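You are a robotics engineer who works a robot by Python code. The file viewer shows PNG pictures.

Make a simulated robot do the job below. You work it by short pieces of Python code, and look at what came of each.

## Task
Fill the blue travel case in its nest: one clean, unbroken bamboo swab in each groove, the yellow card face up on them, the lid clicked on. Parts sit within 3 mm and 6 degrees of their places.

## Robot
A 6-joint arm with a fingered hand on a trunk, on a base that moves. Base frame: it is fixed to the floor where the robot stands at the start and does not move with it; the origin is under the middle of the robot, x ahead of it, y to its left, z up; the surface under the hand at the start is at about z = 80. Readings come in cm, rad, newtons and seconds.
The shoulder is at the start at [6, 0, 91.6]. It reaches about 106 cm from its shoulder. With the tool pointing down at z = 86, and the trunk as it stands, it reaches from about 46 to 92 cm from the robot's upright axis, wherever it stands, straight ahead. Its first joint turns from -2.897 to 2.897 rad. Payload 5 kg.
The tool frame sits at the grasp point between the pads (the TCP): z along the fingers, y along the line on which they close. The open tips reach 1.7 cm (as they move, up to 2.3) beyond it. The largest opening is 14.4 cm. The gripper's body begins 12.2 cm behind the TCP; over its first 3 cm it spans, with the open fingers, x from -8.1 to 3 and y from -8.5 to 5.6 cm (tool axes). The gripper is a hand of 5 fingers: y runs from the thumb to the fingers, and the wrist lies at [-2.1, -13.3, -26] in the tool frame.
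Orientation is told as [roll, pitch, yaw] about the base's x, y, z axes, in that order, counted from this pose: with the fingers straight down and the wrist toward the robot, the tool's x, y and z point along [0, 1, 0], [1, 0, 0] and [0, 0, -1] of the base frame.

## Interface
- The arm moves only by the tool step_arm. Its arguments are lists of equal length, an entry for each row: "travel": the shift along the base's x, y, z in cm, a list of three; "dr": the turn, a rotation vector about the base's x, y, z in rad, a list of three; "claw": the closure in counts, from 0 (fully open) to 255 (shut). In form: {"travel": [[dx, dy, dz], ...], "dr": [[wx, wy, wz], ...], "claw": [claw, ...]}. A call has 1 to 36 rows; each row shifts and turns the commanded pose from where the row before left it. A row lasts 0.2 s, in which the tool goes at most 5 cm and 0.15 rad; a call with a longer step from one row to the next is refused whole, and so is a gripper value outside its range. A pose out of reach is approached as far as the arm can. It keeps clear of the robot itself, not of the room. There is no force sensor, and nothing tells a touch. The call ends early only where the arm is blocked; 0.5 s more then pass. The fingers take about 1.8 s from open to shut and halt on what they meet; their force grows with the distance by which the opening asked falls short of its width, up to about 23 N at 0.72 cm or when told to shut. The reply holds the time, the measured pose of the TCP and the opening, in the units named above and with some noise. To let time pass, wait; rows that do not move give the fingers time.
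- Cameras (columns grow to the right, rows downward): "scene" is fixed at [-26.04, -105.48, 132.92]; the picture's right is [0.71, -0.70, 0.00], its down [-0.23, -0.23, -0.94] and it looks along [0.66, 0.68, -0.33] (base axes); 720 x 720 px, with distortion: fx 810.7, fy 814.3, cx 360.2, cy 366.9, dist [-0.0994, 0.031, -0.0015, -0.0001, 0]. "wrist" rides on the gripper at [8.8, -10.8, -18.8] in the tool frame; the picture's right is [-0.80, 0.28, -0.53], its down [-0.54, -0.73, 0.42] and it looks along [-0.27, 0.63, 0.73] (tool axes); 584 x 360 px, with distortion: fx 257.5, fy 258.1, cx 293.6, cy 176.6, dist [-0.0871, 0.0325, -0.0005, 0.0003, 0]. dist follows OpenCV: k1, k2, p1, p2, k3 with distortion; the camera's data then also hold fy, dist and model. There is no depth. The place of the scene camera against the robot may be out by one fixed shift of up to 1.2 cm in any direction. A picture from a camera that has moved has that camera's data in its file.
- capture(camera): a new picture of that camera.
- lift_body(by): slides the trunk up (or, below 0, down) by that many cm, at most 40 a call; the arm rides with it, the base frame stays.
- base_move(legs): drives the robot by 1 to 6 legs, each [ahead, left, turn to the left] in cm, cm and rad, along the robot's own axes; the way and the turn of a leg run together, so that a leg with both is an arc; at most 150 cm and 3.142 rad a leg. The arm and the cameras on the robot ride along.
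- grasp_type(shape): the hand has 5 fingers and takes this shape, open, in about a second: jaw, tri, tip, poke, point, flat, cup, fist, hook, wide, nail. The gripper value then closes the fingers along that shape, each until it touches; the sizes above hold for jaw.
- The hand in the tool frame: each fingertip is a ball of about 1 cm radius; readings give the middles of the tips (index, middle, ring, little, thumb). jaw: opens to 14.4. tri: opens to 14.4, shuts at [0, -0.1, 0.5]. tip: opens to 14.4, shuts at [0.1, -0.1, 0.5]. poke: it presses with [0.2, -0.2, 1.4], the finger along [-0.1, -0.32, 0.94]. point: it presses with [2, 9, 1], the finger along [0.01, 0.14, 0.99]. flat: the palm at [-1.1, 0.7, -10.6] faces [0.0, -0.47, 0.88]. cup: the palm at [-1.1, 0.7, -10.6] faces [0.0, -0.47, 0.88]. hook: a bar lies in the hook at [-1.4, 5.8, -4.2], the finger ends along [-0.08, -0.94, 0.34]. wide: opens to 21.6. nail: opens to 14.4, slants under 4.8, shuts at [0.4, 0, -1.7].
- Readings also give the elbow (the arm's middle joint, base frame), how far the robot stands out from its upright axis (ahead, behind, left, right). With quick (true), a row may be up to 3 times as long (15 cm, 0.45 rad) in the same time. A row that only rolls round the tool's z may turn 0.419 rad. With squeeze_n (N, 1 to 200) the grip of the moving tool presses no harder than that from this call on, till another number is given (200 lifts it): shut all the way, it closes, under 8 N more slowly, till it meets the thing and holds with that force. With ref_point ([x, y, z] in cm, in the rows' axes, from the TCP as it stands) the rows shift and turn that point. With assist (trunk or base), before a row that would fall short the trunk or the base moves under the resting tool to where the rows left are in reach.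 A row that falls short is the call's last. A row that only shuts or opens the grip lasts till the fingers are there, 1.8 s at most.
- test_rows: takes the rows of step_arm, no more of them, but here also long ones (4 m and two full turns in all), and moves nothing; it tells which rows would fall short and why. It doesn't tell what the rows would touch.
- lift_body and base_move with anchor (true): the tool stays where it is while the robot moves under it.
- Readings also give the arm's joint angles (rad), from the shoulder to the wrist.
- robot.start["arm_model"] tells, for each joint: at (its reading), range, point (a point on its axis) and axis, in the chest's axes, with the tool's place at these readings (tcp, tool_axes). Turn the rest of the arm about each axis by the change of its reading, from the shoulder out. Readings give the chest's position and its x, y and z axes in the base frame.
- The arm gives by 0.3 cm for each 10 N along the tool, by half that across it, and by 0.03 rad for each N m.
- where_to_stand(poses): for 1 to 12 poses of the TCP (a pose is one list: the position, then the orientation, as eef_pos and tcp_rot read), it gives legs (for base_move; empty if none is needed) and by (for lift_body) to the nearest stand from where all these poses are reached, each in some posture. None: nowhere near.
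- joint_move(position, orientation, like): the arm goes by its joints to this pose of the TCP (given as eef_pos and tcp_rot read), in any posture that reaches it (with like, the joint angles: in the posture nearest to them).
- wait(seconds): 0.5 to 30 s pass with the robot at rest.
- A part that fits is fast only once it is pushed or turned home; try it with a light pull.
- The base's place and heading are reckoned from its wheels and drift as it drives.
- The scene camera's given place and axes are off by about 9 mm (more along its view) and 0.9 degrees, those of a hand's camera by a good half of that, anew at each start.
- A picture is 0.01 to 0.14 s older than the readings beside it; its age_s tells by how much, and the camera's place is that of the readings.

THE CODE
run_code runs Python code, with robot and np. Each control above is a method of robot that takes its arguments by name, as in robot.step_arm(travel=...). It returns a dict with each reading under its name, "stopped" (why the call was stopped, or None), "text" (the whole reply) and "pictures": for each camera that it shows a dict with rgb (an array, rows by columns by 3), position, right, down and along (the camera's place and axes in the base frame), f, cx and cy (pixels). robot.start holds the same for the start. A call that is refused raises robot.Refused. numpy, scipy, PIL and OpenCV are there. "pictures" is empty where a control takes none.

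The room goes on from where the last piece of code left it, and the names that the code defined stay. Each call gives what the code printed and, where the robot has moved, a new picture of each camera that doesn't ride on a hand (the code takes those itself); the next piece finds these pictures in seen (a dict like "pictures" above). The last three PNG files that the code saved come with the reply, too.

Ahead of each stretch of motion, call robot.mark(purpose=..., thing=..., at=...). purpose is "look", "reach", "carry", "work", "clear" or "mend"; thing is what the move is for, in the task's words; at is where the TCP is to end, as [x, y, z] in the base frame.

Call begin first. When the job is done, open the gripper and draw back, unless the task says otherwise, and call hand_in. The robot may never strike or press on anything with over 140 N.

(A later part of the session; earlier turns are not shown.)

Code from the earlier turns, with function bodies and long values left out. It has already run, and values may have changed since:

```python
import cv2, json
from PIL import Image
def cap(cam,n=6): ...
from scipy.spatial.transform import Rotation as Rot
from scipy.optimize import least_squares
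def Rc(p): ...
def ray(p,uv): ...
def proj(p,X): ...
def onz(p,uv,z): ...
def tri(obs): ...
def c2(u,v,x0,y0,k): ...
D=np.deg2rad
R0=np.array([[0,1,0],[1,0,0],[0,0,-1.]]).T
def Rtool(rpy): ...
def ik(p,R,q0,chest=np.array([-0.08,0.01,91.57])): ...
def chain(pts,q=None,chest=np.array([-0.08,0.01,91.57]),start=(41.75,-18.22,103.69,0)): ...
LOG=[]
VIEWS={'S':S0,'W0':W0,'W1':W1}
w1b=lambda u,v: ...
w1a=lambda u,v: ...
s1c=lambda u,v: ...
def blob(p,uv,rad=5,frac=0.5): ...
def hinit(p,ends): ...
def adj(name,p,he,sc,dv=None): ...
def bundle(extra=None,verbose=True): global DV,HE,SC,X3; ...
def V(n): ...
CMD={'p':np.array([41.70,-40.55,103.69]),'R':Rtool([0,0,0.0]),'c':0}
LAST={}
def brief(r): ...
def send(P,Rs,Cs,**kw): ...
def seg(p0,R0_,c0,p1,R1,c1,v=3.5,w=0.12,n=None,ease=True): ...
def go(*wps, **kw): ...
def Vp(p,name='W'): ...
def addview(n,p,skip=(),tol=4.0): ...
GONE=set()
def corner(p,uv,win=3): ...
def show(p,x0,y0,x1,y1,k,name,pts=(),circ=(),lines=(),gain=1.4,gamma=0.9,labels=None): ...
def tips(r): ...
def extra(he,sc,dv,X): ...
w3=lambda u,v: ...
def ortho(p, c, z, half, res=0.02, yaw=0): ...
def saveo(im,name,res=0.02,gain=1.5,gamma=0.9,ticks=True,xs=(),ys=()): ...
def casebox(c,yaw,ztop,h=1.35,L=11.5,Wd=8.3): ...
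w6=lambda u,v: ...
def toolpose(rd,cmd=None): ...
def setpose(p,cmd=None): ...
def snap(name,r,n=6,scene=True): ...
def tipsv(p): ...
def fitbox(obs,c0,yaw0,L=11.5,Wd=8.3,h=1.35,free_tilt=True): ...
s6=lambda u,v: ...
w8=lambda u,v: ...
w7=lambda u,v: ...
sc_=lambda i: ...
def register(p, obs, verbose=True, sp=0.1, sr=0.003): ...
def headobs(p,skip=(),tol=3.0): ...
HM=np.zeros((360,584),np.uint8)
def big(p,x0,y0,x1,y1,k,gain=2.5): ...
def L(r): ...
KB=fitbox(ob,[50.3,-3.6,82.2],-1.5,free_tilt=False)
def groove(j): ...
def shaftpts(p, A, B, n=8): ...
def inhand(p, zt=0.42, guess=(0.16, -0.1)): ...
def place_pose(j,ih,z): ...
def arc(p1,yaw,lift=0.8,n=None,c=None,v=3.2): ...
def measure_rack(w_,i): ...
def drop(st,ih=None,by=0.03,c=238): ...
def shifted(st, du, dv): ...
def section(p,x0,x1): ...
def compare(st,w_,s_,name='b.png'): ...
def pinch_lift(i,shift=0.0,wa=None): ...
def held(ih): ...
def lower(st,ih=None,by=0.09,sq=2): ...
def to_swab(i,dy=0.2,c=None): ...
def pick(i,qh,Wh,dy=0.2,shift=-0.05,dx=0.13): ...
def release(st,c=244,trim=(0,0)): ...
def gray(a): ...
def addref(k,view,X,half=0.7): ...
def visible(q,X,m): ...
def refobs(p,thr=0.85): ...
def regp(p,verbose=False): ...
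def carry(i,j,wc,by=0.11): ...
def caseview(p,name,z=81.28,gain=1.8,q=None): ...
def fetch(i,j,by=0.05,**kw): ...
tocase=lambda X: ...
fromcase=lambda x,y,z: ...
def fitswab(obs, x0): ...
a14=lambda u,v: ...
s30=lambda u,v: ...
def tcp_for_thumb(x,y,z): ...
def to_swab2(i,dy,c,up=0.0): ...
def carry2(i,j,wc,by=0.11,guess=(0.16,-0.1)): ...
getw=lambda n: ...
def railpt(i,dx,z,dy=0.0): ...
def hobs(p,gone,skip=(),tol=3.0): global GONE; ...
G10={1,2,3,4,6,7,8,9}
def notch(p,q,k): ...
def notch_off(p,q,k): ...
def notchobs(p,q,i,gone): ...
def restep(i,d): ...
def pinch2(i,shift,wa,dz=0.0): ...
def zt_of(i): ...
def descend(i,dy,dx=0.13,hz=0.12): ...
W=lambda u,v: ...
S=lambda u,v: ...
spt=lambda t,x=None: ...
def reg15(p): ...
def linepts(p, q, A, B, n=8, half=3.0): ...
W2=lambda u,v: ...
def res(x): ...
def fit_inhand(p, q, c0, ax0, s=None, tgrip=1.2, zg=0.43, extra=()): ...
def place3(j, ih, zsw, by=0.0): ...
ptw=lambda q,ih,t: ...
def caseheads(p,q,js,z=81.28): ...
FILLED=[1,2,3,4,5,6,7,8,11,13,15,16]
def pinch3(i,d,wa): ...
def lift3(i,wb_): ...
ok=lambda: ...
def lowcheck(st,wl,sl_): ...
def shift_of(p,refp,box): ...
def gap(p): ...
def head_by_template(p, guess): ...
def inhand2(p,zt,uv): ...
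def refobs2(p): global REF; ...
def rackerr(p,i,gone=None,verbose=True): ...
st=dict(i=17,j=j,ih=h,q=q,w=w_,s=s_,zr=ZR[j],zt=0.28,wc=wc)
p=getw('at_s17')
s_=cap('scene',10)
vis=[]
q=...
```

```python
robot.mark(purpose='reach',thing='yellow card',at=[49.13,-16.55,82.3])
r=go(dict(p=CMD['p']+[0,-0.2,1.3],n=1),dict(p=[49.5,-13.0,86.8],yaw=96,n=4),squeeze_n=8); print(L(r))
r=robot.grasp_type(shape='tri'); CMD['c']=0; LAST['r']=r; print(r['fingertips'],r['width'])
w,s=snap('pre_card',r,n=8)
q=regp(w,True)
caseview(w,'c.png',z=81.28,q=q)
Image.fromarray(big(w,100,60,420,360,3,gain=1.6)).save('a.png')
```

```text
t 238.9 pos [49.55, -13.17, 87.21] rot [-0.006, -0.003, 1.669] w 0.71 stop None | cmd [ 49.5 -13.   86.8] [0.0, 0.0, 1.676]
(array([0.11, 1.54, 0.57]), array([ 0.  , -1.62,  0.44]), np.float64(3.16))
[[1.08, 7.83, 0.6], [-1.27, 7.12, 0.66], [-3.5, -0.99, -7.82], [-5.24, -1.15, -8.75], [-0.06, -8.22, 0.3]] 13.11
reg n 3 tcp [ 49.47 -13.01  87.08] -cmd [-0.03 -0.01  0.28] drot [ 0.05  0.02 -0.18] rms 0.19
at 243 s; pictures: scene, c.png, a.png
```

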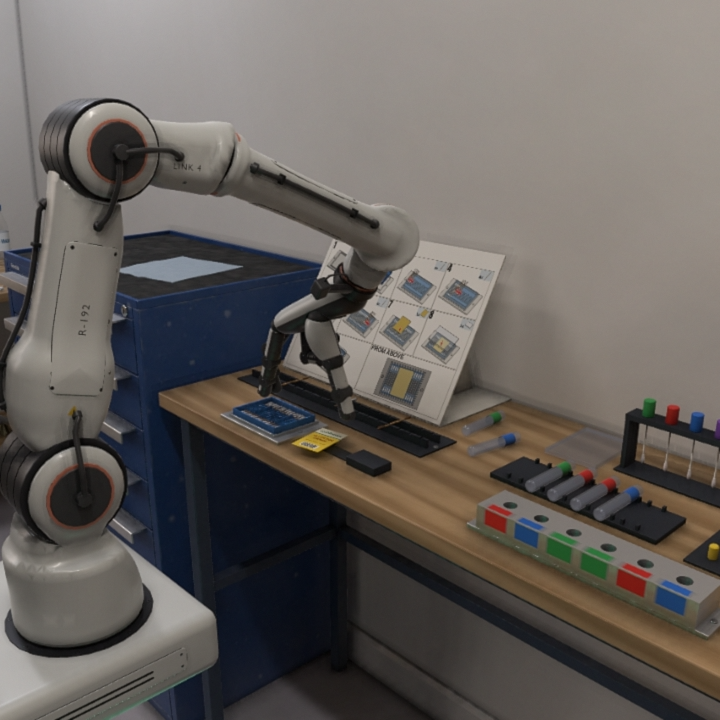

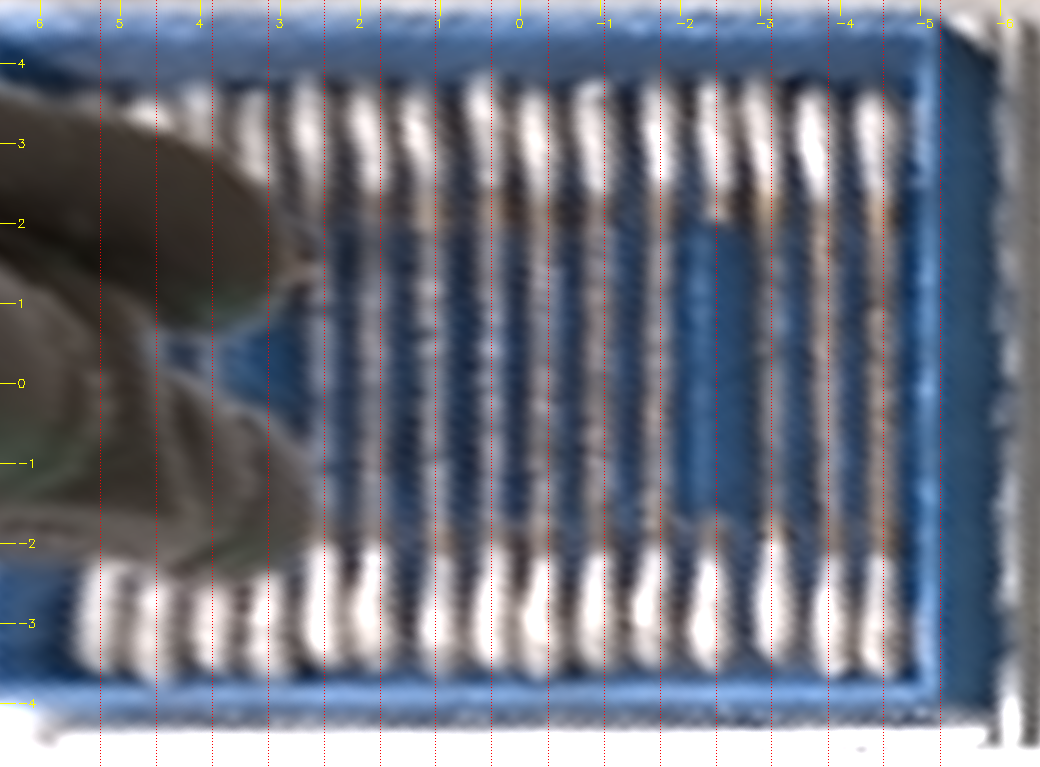

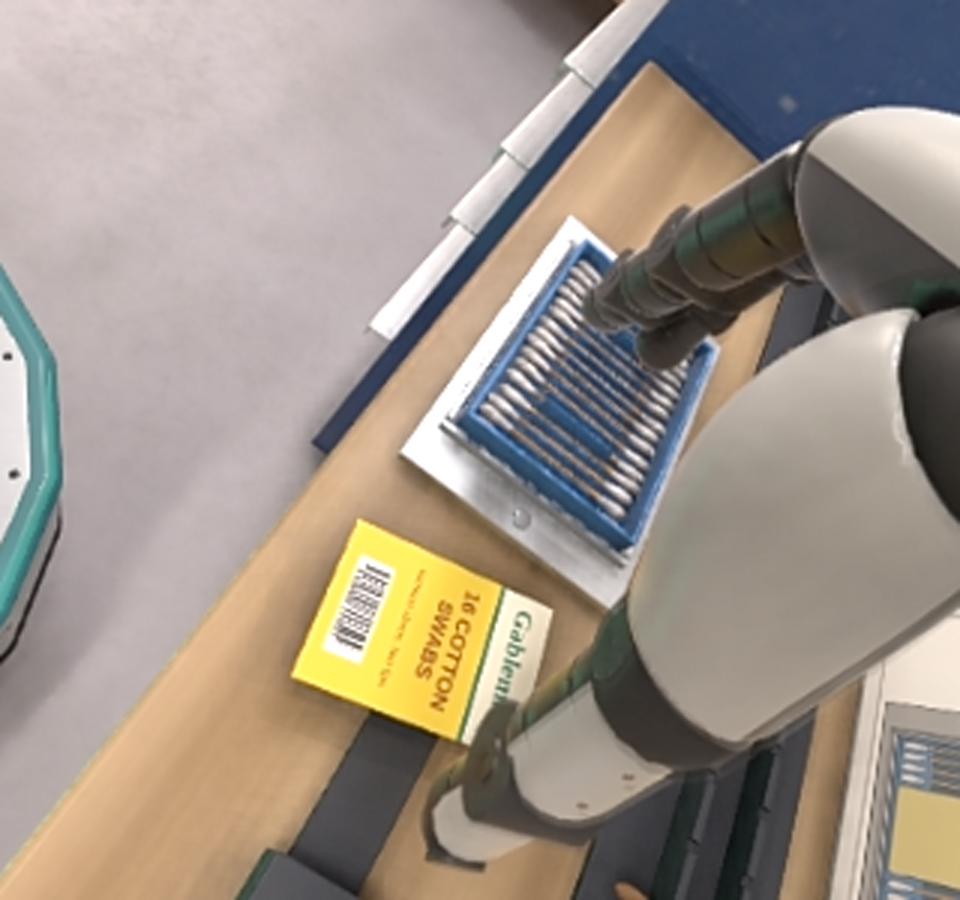

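```python
from scipy.ndimage import map_coordinates
def rect(x):
    c,s_=np.cos(x[3]),np.sin(x[3]);R=Rot.from_euler('xyz',[x[6] if len(x)>6 else 0,x[7] if len(x)>7 else 0,x[3]]).as_matrix()
    return np.array([x[:3]+R@[a*x[4]/2,b*x[5]/2,0] for a,b in((-1,1),(-1,-1),(1,-1),(1,1))])  # FL FR BR BL
def edgepts(p,q,C,chan,half=3.0,n=12,mask=None,minc=12,sign=-1):
    out=[];cen=proj(q,C.mean(0))[0]
    for e in range(4):
        A,B=C[e],C[(e+1)%4]
        for s_ in np.linspace(0.08,0.92,n):
            X=A+(B-A)*s_;uv=proj(q,[X,X+(B-A)*0.02]);d=uv[1]-uv[0];d/=np.linalg.norm(d);nn=np.array([-d[1],d[0]]);nn*=np.sign(nn@(uv[0]-cen));c=uv[0]
            if not(6<c[0]<chan.shape[1]-7 and 6<c[1]<chan.shape[0]-7): continue
            if mask is not None and mask[int(c[1])-4:int(c[1])+5,int(c[0])-4:int(c[0])+5].any(): continue
            ts=np.arange(-half,half+.01,0.1)
            pr=np.mean([map_coordinates(chan,[c[1]+k*d[1]+ts*nn[1],c[0]+k*d[0]+ts*nn[0]],order=1) for k in(-1.5,-.75,0,.75,1.5)],0)
            g=sign*np.gradient(cv2.GaussianBlur(pr[None],(0,0),4)[0]);i=np.argmax(g)
            if g[i]*20<minc or i<5 or i>len(ts)-6: continue
            ww=np.clip(g-0.5*g[i],0,None);ww[:max(0,i-12)]=0;ww[i+13:]=0
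            out.append((e,c+nn*(ww*ts).sum()/ww.sum()))
    return out
def fitrect(views,x0,prior=None,iters=2,**kw):
    x=np.array(x0,float)
    for it in range(iters):
        E=[(q,edgepts(p,q,rect(x),ch,mask=m,**kw)) for p,q,ch,m in views]
        def res(x):
            C=rect(x);o=[]
            for q,pts in E:
                for e in range(4):
                    uv=np.array([u for k,u in pts if k==e])
                    if len(uv)==0: continue
                    n_=np.cross(C[e]-q['position'],C[(e+1)%4]-q['position']);n_/=np.linalg.norm(n_)
                    d=ray(q,uv);d/=np.linalg.norm(d,axis=1)[:,None];o.append(d@n_*q['f']/0.4)
            if prior: o.append(prior(x))
            return np.concatenate(o)
        r=least_squares(res,x,loss='soft_l1');x=r.x
    return x,E,r
xc0=np.array([49.13,-16.55,81.6,D(10.3),7.5,5.1])
VW=[]
for n,i,gone in(('hover_s15',15,G10|{10,12,13,14}),('at_s13',13,G10|{10,12}),('at_s14',14,G10|{10,12,13}),('at_s17',17,GONE-{17}),('at_s12',12,G10|{10})):
    p=getw(n);rackerr(p,i,gone=gone,verbose=False);VW.append((p,LAST['q'],p['f32'][...,1].astype(np.float64),HM))
VW.append((w,q,w['f32'][...,1].astype(np.float64),None))
VW.append((s,Vp(s,'S'),s['f32'][...,1].astype(np.float64),None))
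xc,E,r_=fitrect(VW,xc0); print(xc,np.rad2deg(xc[3]),[len(e[1]) for e in E],np.sqrt(np.mean(r_.fun**2)))
for v in VW:
    x1,_,r1=fitrect([v],xc,prior=lambda x:[(x[2]-xc[2])/0.001]); print(v[0].get('name'),x1.round(2),np.rad2deg(x1[3]).round(1))
x2,_,r1=fitrect(VW,np.r_[xc,0,0]);print(x2,np.rad2deg(x2[6:]))
```

```text
['s15f', 's17b', 's17f', 's18b', 's18f', 'b16']
['s13f', 's14f', 's15b', 's15f', 'b16']
['s14f', 's15f', 's17b', 's17f', 'b16']
['s17f', 'scr', 'cFR', 'b16', 'cBR']
['s12f', 's13f', 's14b', 's14f', 's15b', 's15f']
[ 49.16 -16.52  81.55   0.18   7.61   5.13] 10.379860640672604 [48, 48, 48, 48, 43, 44, 48] 0.5009095434234514
hover_s15 [ 49.14 -16.52  81.55   0.18   7.6    5.12] 10.4
at_s13 [ 49.16 -16.52  81.55   0.18   7.61   5.12] 10.4
at_s14 [ 49.17 -16.54  81.55   0.18   7.61   5.13] 10.4
at_s17 [ 49.15 -16.56  81.55   0.18   7.62   5.15] 10.6
at_s12 [ 49.14 -16.51  81.55   0.18   7.62   5.12] 10.3
pre_card [ 49.17 -16.52  81.55   0.18   7.59   5.13] 10.0
None [ 49.19 -16.48  81.55   0.19   7.73   5.21] 10.6
[ 49.15 -16.53  81.56   0.18   7.61   5.1    0.01  -0.  ] [ 0.62 -0.22]
at 243 s; pictures: none, as the robot has not moved
```

```python
r=go(dict(p=[49.16,-16.48,83.9],yaw=100.4,c=148,n=6),squeeze_n=8); print(r['fingertips'],r['width'])
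w,s=snap('hover_card',r,n=6)
def regcard(p,verbose=True):
    ob=[o for o in refobs(p) if not o[2].startswith('card')]
    return register(p,ob,verbose=verbose) if len(ob)>=2 else Vp(p)
q=regcard(w)
x1,E,r1=fitrect([(w,q,w['f32'][...,1].astype(float),None)],xc,prior=lambda x:[(x[2]-xc[2])/0.01,(x[4]-xc[4])/0.01,(x[5]-xc[5])/0.01]); print(x1,np.rad2deg(x1[3]))
print('card in tool',(x1[:3]-q['tp'])@q['tR'],np.rad2deg(x1[3])+90-Rot.from_matrix(q['tR']@R0.T).as_euler('xyz',degrees=True)[2])
tips=[q['tp']+q['tR']@np.array(t) for t in np.array(r['fingertips'])[[0,1,4]]]
C=rect(x1)
show(q,190,140,370,310,6,'a.png',circ=[(t,1.0) for t in tips],lines=[list(C)+[C[0]]],gain=1.5)
qs=Vp(s,'S');show(qs,275,385,375,470,11,'b.png',circ=[(t,1.0) for t in tips],lines=[list(C)+[C[0]]],gain=1.8)
```

```text
t 246.7 pos [49.07, -16.35, 84.22] rot [0.006, -0.001, 1.75] w 6.36 stop None | cmd [ 49.16 -16.48  83.9 ] [0.0, 0.0, 1.752]
[[1.24, 4.18, 0.53], [-1.27, 4.09, 0.51], [-3.5, -0.99, -7.82], [-5.24, -1.15, -8.75], [-0.02, -4.26, 0.5]] 6.36
reg n 2 tcp [ 49.13 -16.38  84.12] -cmd [-0.03  0.1   0.22] drot [ 0.    0.01 -0.04] rms 0.06
[ 49.23 -16.44  81.55   0.18   7.61   5.13] 10.22648716027872
card in tool [-0.09 -0.08  2.56] -0.04793067764272507
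at 247 s; pictures: scene, a.png, b.png
```

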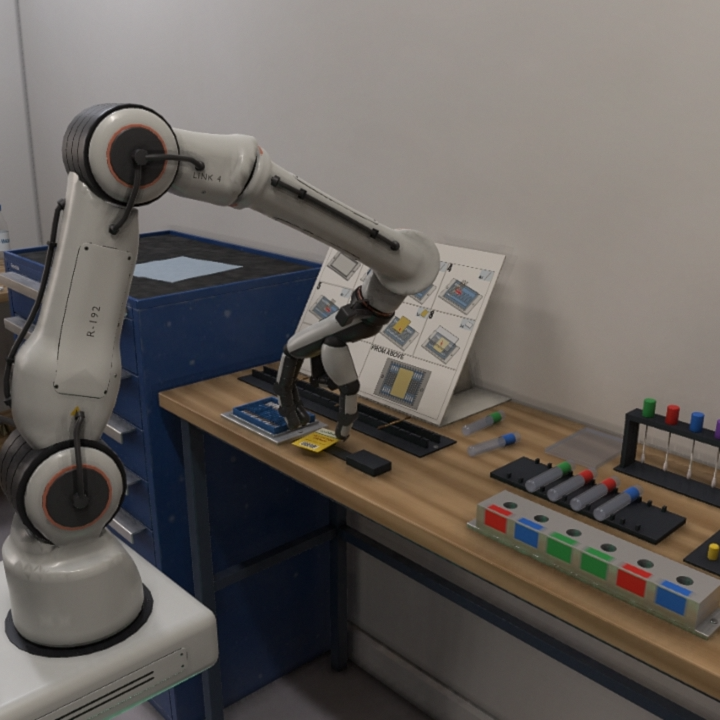

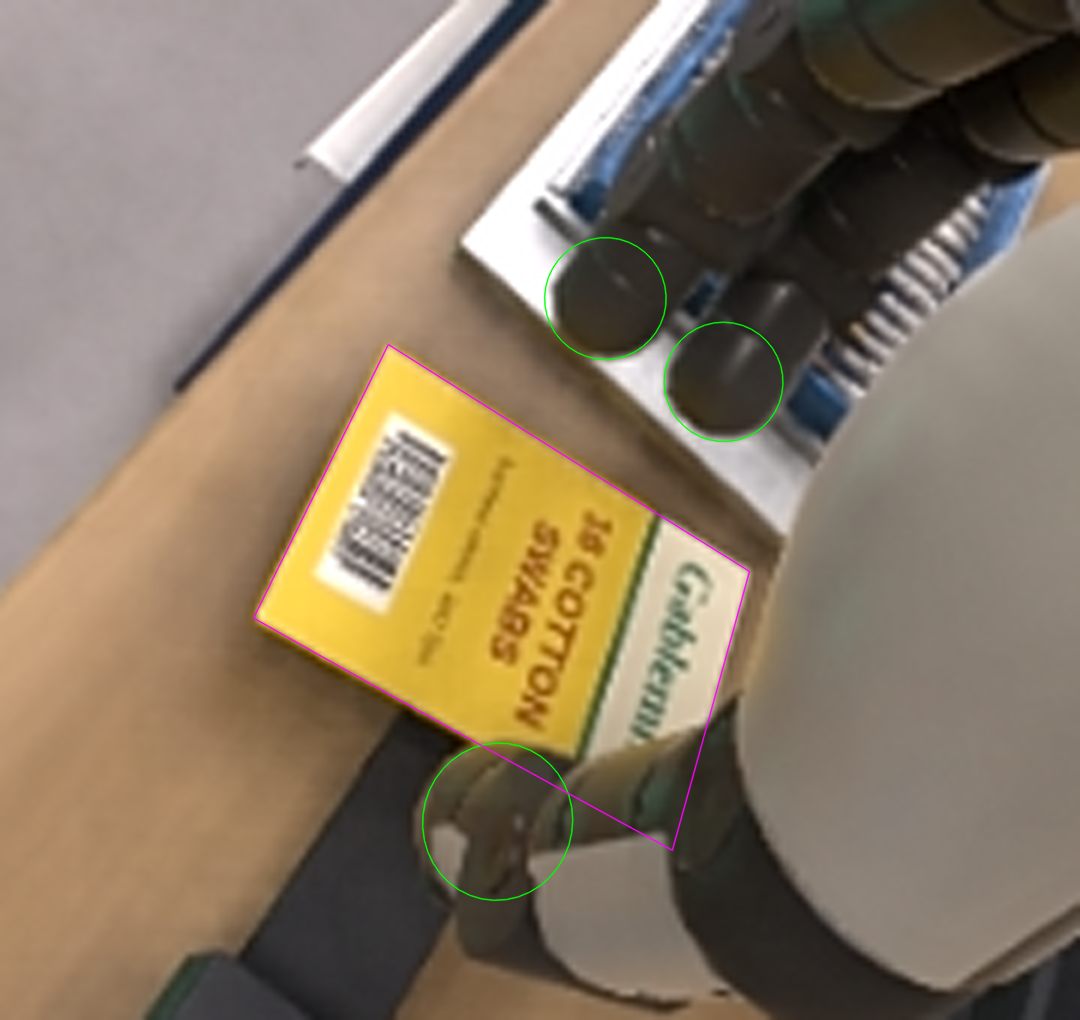

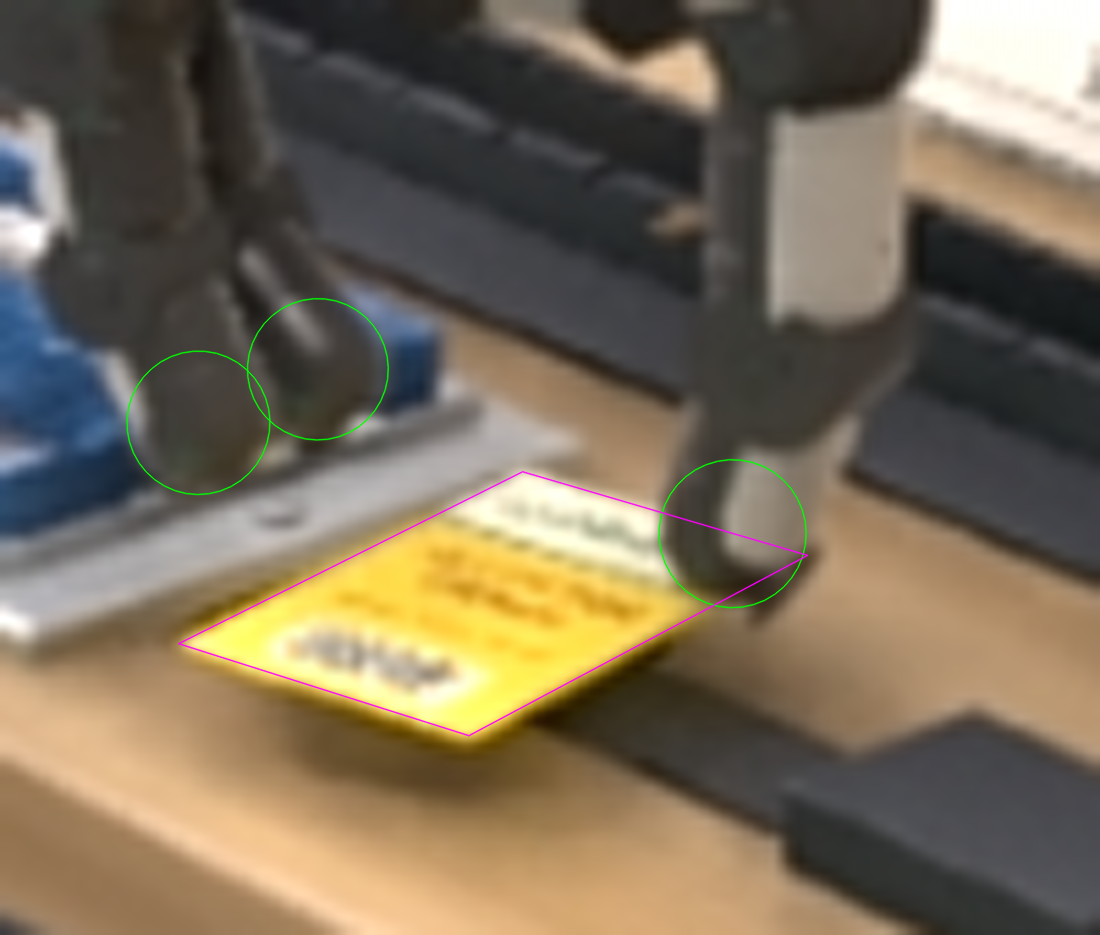

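```python
tg=np.array([49.22,-16.52,81.88])
r=go(dict(p=tg+[0,0,1.1],c=155,n=1),dict(p=tg,n=3),squeeze_n=8); print(r['fingertips'],r['width'])
w,s=snap('at_card',r,n=6)
def cardpose(w,s,r,x0,free_z=False,name='a.png',sbox=(275,385,375,470)):
    q=regcard(w)
    x1,E,r1=fitrect([(w,q,w['f32'][...,1].astype(float),None)],x0,prior=lambda x:[(x[2]-x0[2])/(0.3 if free_z else 0.01),(x[4]-xc[4])/0.01,(x[5]-xc[5])/0.01]); print('card',x1,np.rad2deg(x1[3]),len(E[0][1]),np.sqrt(np.mean(r1.fun**2)).round(2))
    print('card in tool',(x1[:3]-q['tp'])@q['tR'],np.rad2deg(x1[3])+90-Rot.from_matrix(q['tR']@R0.T).as_euler('xyz',degrees=True)[2])
    tips=[q['tp']+q['tR']@np.array(t) for t in np.array(r['fingertips'])[[0,1,4]]]
    C=rect(x1)
    show(q,190,140,370,310,6,name,circ=[(t,1.0) for t in tips],lines=[list(C)+[C[0]]],gain=1.5)
    qs=Vp(s,'S');show(qs,*sbox,11,'b.png',circ=[(t,1.0) for t in tips],lines=[list(C)+[C[0]]],gain=1.8)
    return x1,q
x1,q=cardpose(w,s,r,xc)
```

```text
t 247.8 pos [49.03, -16.62, 82.15] rot [0.006, -0.001, 1.749] w 5.64 stop None | cmd [ 49.22 -16.52  81.88] [0.0, 0.0, 1.752]
[[1.2, 3.81, 0.57], [-1.24, 3.76, 0.54], [-3.59, -0.92, -7.81], [-5.17, -1.17, -8.69], [-0.03, -3.91, 0.38]] 5.64
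reg n 2 tcp [ 49.23 -16.47  82.15] -cmd [0.01 0.05 0.27] drot [ 0.03  0.01 -0.1 ] rms 0.09
card [ 49.19 -16.48  81.55   0.18   7.61   5.13] 10.31282131237345 32 0.25
card in tool [ 0.03 -0.    0.59] 0.12783136597633415
at 248 s; pictures: scene, a.png, b.png
```

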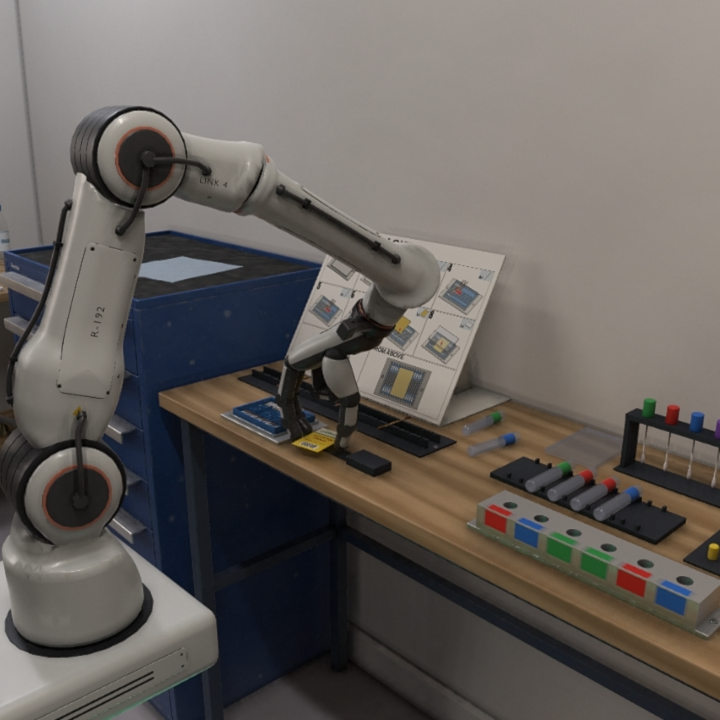

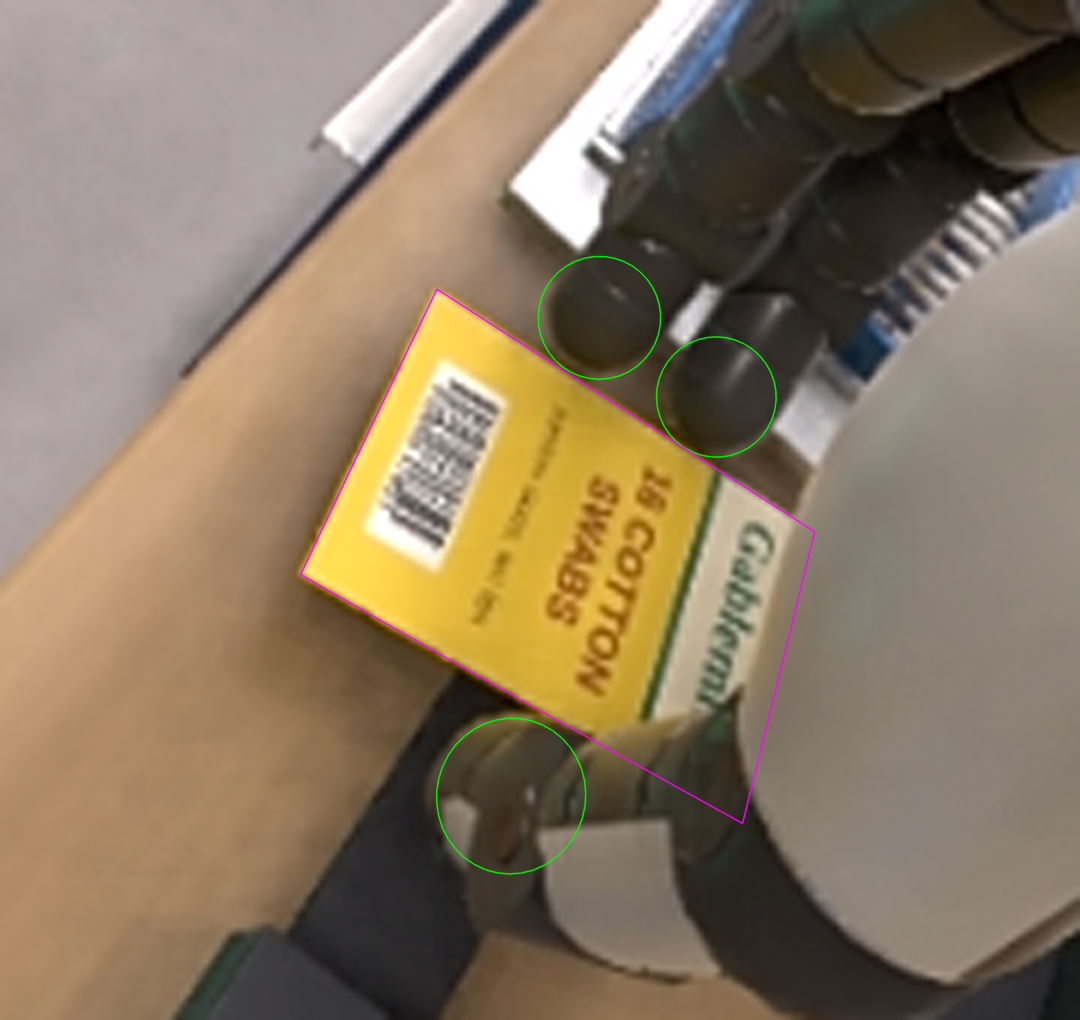

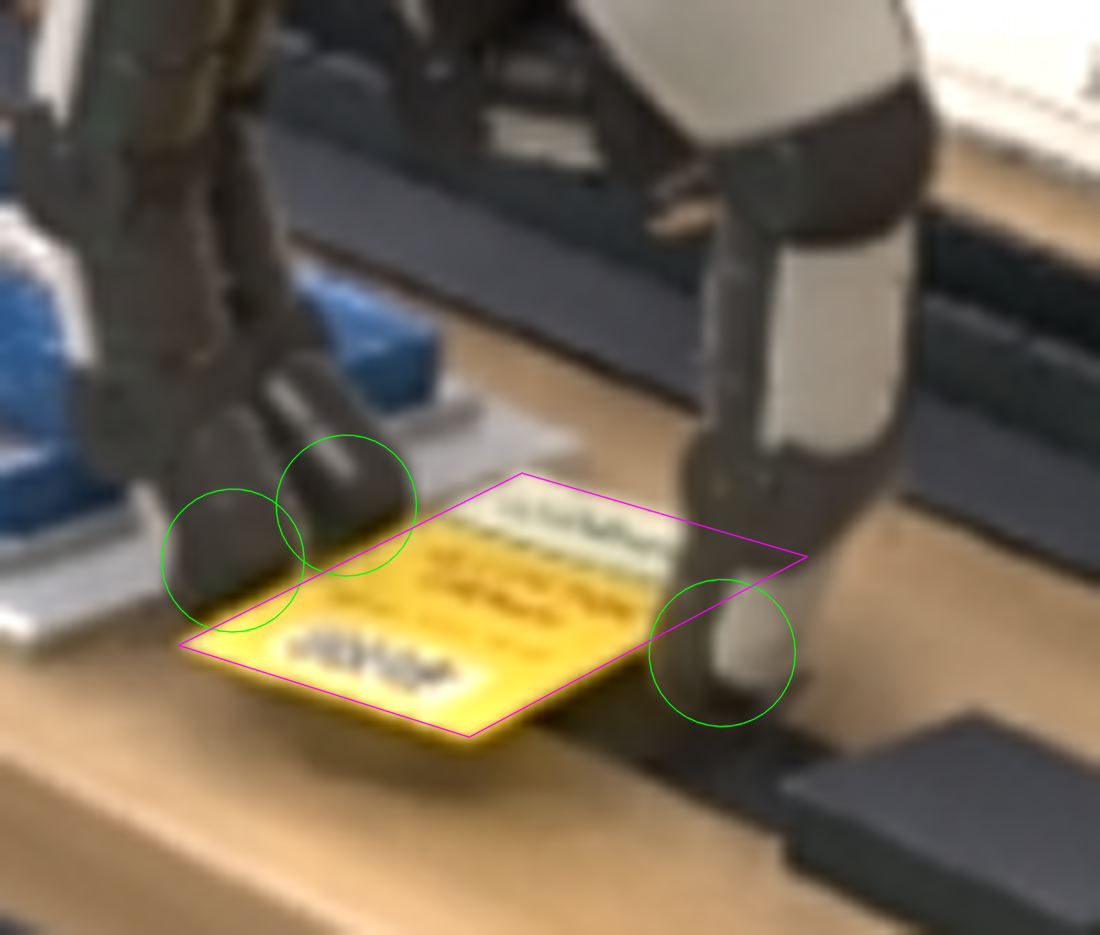

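```python
r=go(dict(c=255,n=1),dict(n=1),squeeze_n=4); print(r['fingertips'],r['width'])
w,s=snap('grip_card',r,n=4)
x1,q=cardpose(w,s,r,xc)
```

```text
t 248.9 pos [49.16, -16.59, 82.25] rot [0.005, 0.0, 1.747] w 4.71 stop None | cmd [ 49.22 -16.52  81.88] [0.0, 0.0, 1.752]
[[1.16, 3.43, 0.63], [-1.25, 3.29, 0.63], [-3.54, -0.94, -8.2], [-5.1, -1.07, -9.09], [-0.06, -3.44, 0.37]] 4.71
reg n 2 tcp [ 49.25 -16.48  82.17] -cmd [0.03 0.04 0.29] drot [ 0.02  0.01 -0.05] rms 0.07
card [ 49.2  -16.52  81.55   0.14   7.61   5.13] 7.968733093769921 31 1.08
card in tool [ 0.06 -0.03  0.62] -2.2255368099246056
at 249 s; pictures: scene, a.png, b.png
```

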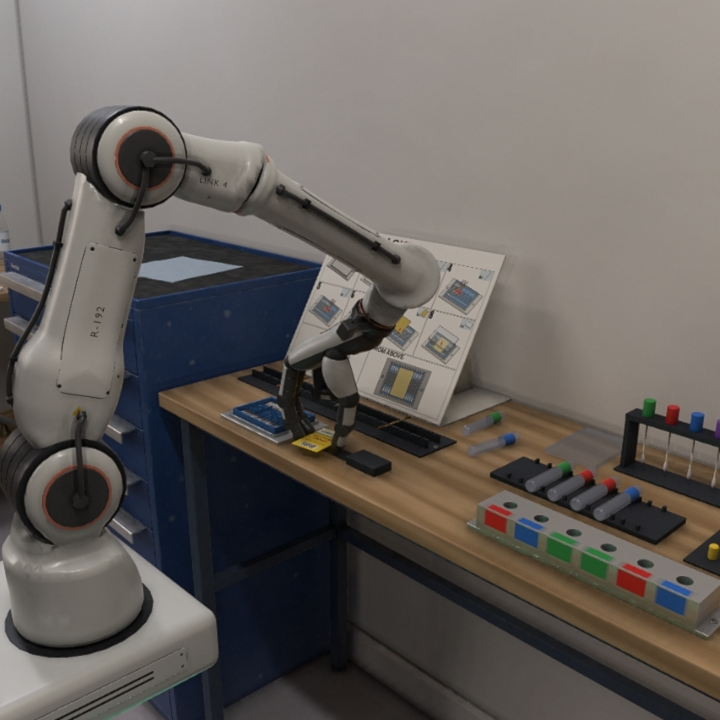

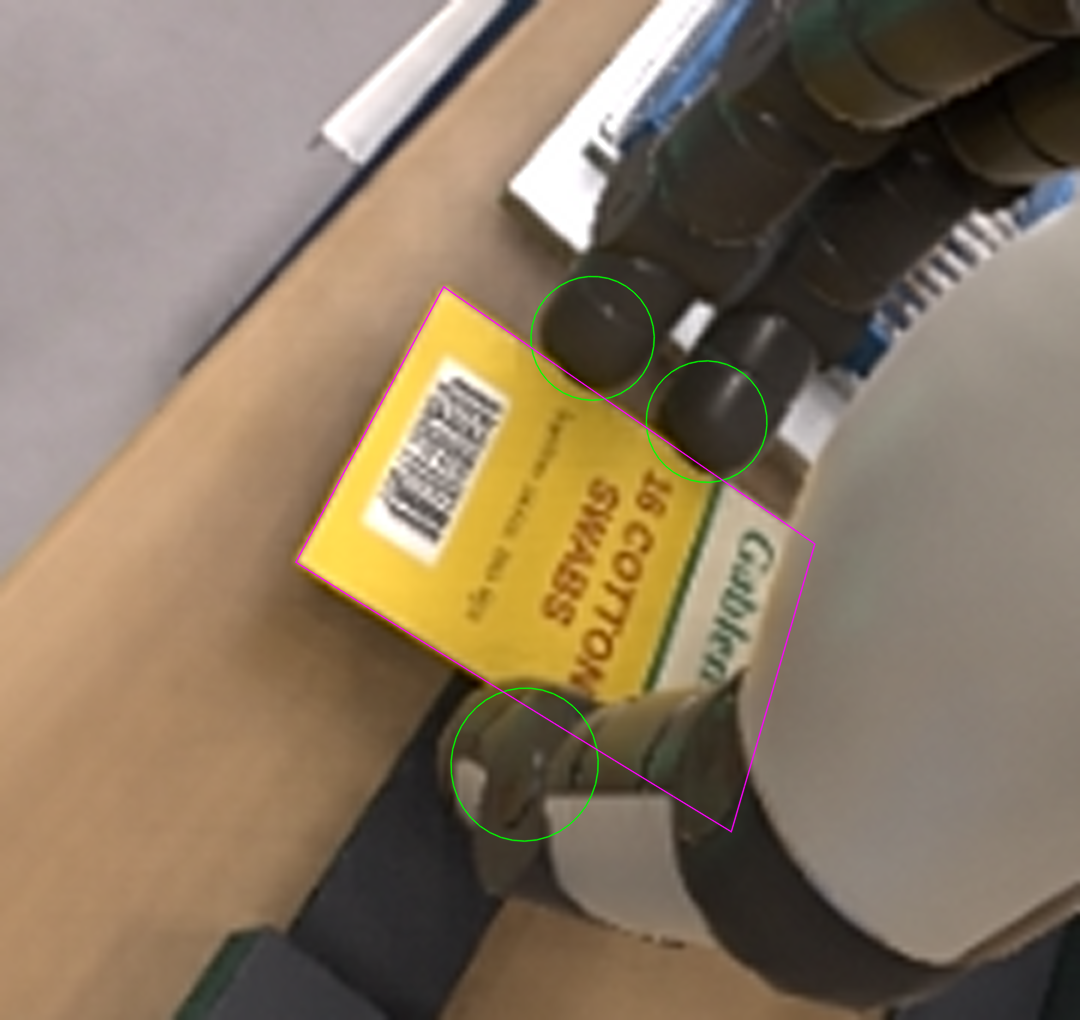

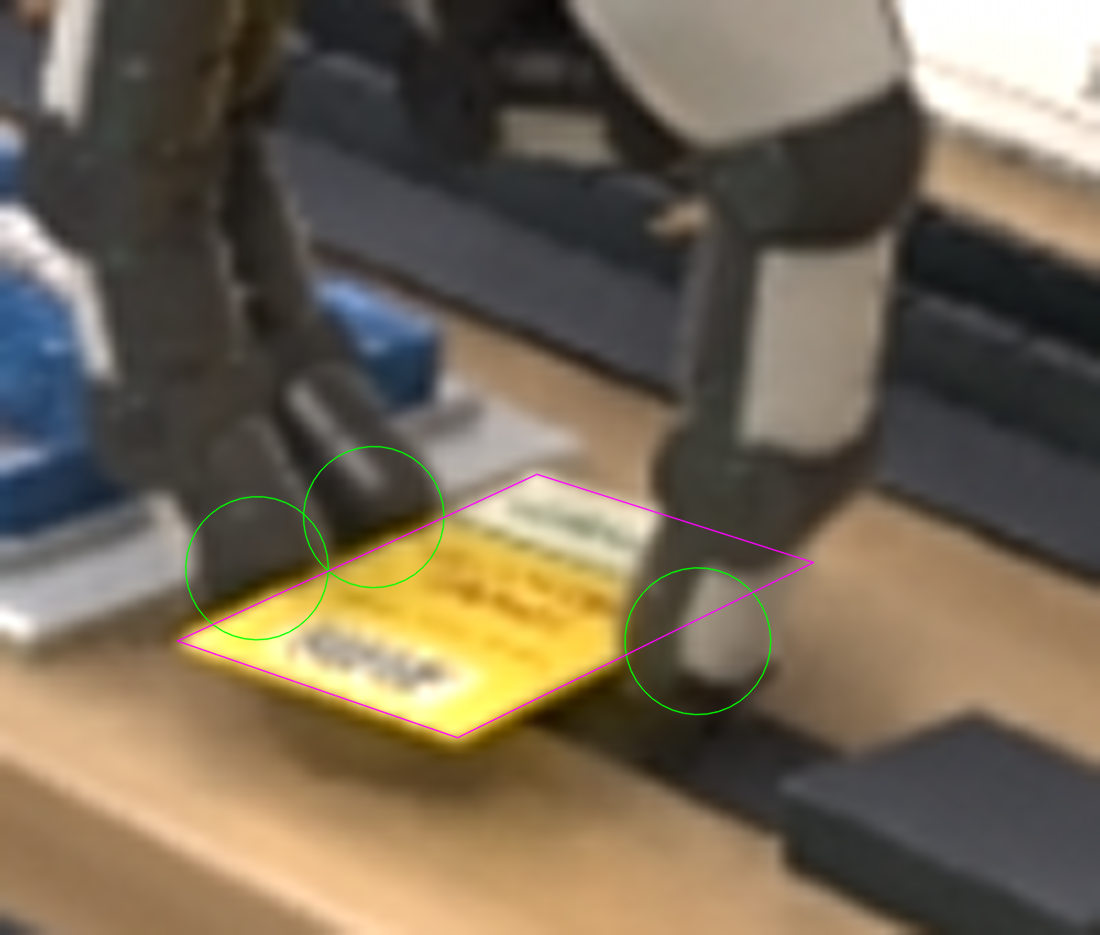

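```python
robot.mark(purpose='carry',thing='yellow card',at=[50.22,-3.58,83.5])
r=go(dict(p=CMD['p']+[0,0,0.5],n=1),dict(p=CMD['p']+[0.1,0.5,2.7],n=2,ease=False),squeeze_n=4); print(r['fingertips'],r['width'])
w,s=snap('lift_card',r,n=5)
def fingermask(q,r,shape=(360,584)):
    M=np.zeros(shape,np.uint8)
    for t in np.array(r['fingertips'])[[0,1,4]]:
        X=q['tp']+q['tR']@t;uv=proj(q,X)[0];d=np.linalg.norm(X-q['position']);cv2.circle(M,(int(uv[0]),int(uv[1])),int(q['f']*1.0/d*1.0),1,-1)
    return M>0
def card3(w,s,r,x0,q=None,sbox=None):
    q=q or regcard(w); qs=Vp(s,'S')
    tips=[q['tp']+q['tR']@np.array(t) for t in np.array(r['fingertips'])[[0,1,4]]]
    Mw=fingermask(q,r); cv2.fillPoly(Mw.view(np.uint8),[np.array([[262,250],[312,246],[316,215],[330,195],[400,195],[400,330],[262,330]],np.int32)],1)
    qs_=dict(qs);qs_['tp']=q['tp'];qs_['tR']=q['tR']
    Ms=np.zeros((720,720),np.uint8)
    for t in tips:
        a,b=proj(qs,[t,t+[0,0,4]]);cv2.line(Ms,tuple(a.astype(int)),tuple(b.astype(int)),1,7)
    ch=lambda p:p['f32'][...,0].astype(float)
    x,E,r1=fitrect([(w,q,ch(w),Mw),(s,qs,ch(s),Ms>0)],x0,prior=lambda x:[(x[4]-xc[4])/0.01,(x[5]-xc[5])/0.01,(x[2]-x0[2])/0.06,(x[6]-x0[6])/0.02,(x[7]-x0[7])/0.02],minc=25)
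    yaw=Rot.from_matrix(q['tR']@R0.T).as_euler('xyz',degrees=True)[2]
    print('card',x[:3],'yaw',np.rad2deg(x[3]).round(2),'tilt',np.rad2deg(x[6:]).round(1),[len(e[1]) for e in E],np.sqrt(np.mean(r1.fun**2)).round(2))
    print('in tool',(x[:3]-q['tp'])@q['tR'],(np.rad2deg(x[3])+90-yaw).round(2))
    C=rect(x);show(q,190,140,370,310,6,'a.png',pts=[onz(q,u,x[2])[0] for e,u in E[0][1]],lines=[list(C)+[C[0]]],gain=1.4)
    u=proj(qs,x[:3])[0].astype(int);show(qs,u[0]-50,u[1]-45,u[0]+50,u[1]+40,11,'b.png',pts=[onz(qs,u,x[2])[0] for e,u in E[1][1]],lines=[list(C)+[C[0]]],gain=1.6)
    return x,q
q=regcard(w)
x0=np.r_[q['tp']+q['tR']@[0.06,-0.03,0.62],D(8.0),xc[4],xc[5],0,0]
xl,q=card3(w,s,r,x0,q)
```

```text
t 250.0 pos [49.23, -16.07, 84.82] rot [0.006, 0.003, 1.751] w 3.13 stop None | cmd [ 49.32 -16.02  84.58] [0.0, 0.0, 1.752]
[[1.27, 2.73, 0.6], [-1.19, 2.38, 0.6], [-3.47, -0.99, -7.94], [-5.1, -1.21, -8.79], [0.06, -2.66, 0.34]] 3.13
reg n 2 tcp [ 49.29 -15.96  84.81] -cmd [-0.03  0.06  0.23] drot [ 0.05  0.01 -0.07] rms 0.09
card [ 49.24 -16.02  84.19] yaw 10.64 tilt [ 0. -0.] [1, 0] 0.0
in tool [ 0.06 -0.04  0.62] 0.39
at 251 s; pictures: scene, a.png, b.png
```

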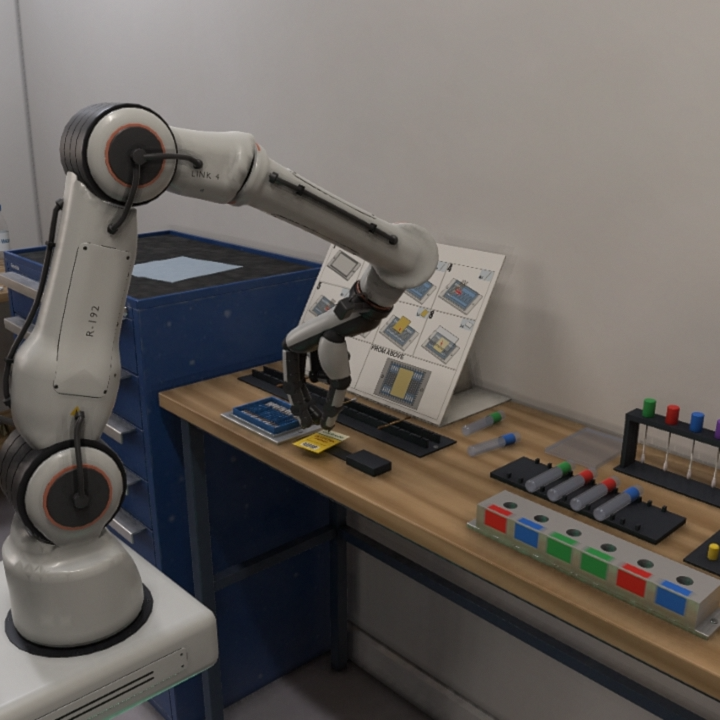

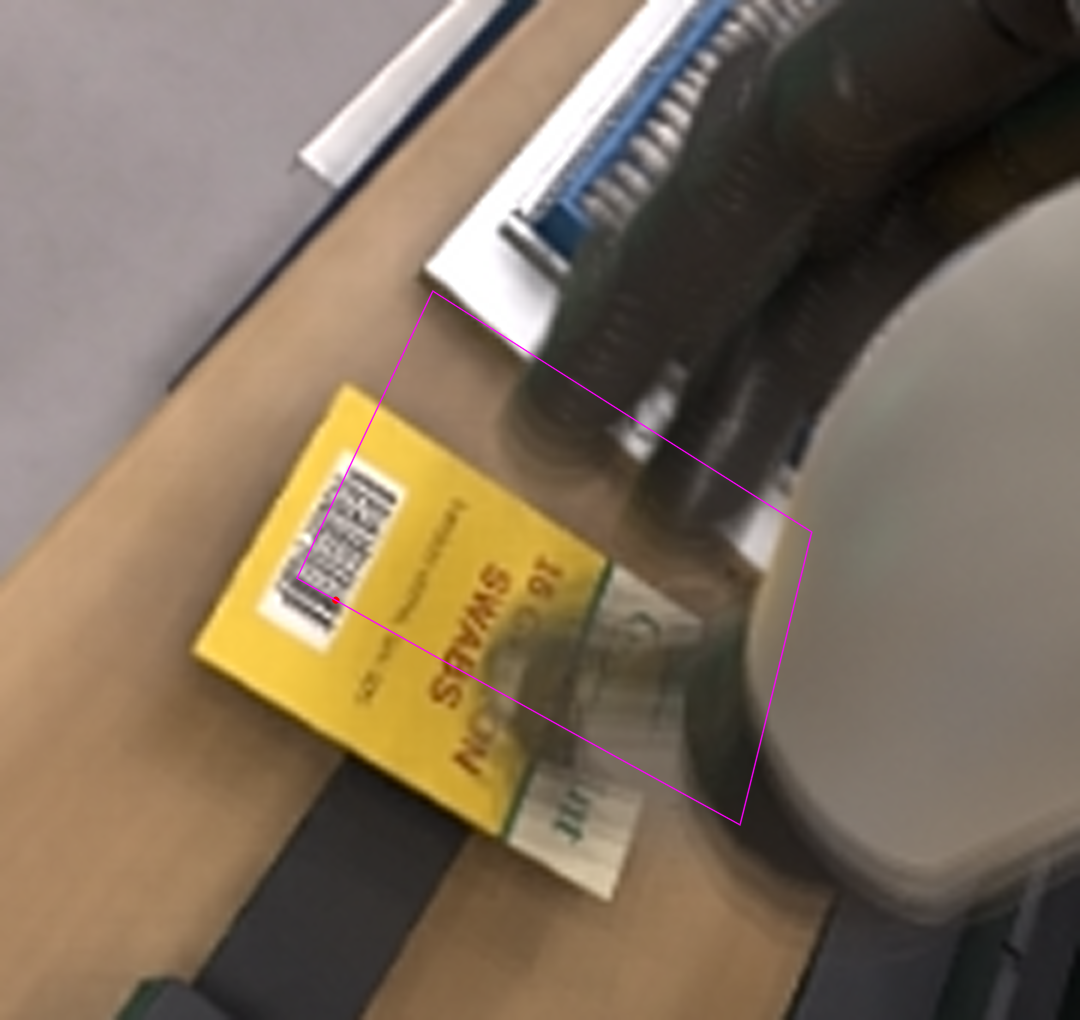

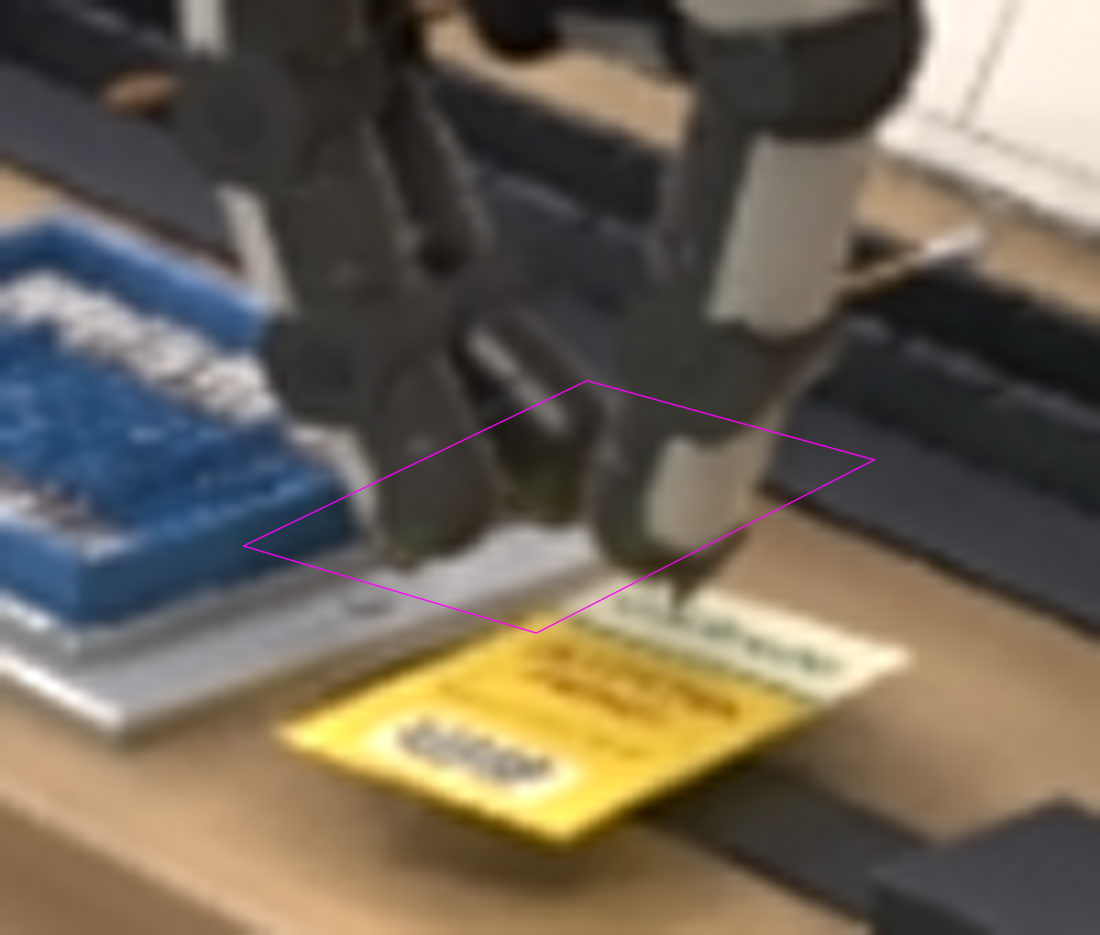

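```python
w,s=snap('slip_card',LAST['r'],n=6)
q=regcard(w)
Mw=np.zeros((360,584),np.uint8); cv2.fillPoly(Mw,[np.array([[268,262],[268,225],[290,190],[400,150],[400,330],[290,300]],np.int32)],1)
x0=np.array([49.2,-16.55,81.55,D(8),xc[4],xc[5]])
x1,E,r1=fitrect([(w,q,w['f32'][...,1].astype(float),Mw>0),(s,Vp(s,'S'),s['f32'][...,1].astype(float),None)],x0,prior=lambda x:[(x[2]-81.55)/0.02,(x[4]-xc[4])/0.01,(x[5]-xc[5])/0.01],iters=3,half=4)
print(x1,np.rad2deg(x1[3]),[len(e[1]) for e in E],np.sqrt(np.mean(r1.fun**2)))
C=rect(x1);show(q,190,140,370,310,6,'a.png',lines=[list(C)+[C[0]]],gain=1.4)
xcard=x1
R1=Rtool([0,0,x1[3]])
print(robot.test_rows(travel=[(np.r_[x1[:2],84.3]-CMD['p']).tolist(),[0,0,-2.7],[0,0,2.7],(np.r_[KB[:2],84.4]-np.r_[x1[:2],84.3]).tolist(),[0,0,-1.2]],dr=[Rot.from_matrix(R1@CMD['R'].T).as_rotvec().tolist(),[0,0,0],[0,0,0],[0,0,KB[3]-x1[3]],[0,0,0]],claw=[100]*5)['text'])
```

```text
reg n 2 tcp [ 49.29 -15.96  84.81] -cmd [-0.03  0.06  0.23] drot [ 0.05  0.01 -0.07] rms 0.09
[ 49.19 -16.85  81.54   0.13   7.61   5.13] 7.726011150586648 [24, 48] 0.5223757572971333
every row is in reach
fingertips at the last pose, as now bent (base frame): [[51.4, -2.4, 82.9], [51.1, -4.8, 82.9], [49.1, -7.1, 91.4], [49.0, -8.7, 92.3], [48.6, -3.6, 83.1]]
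at 251 s; pictures: scene, a.png
```

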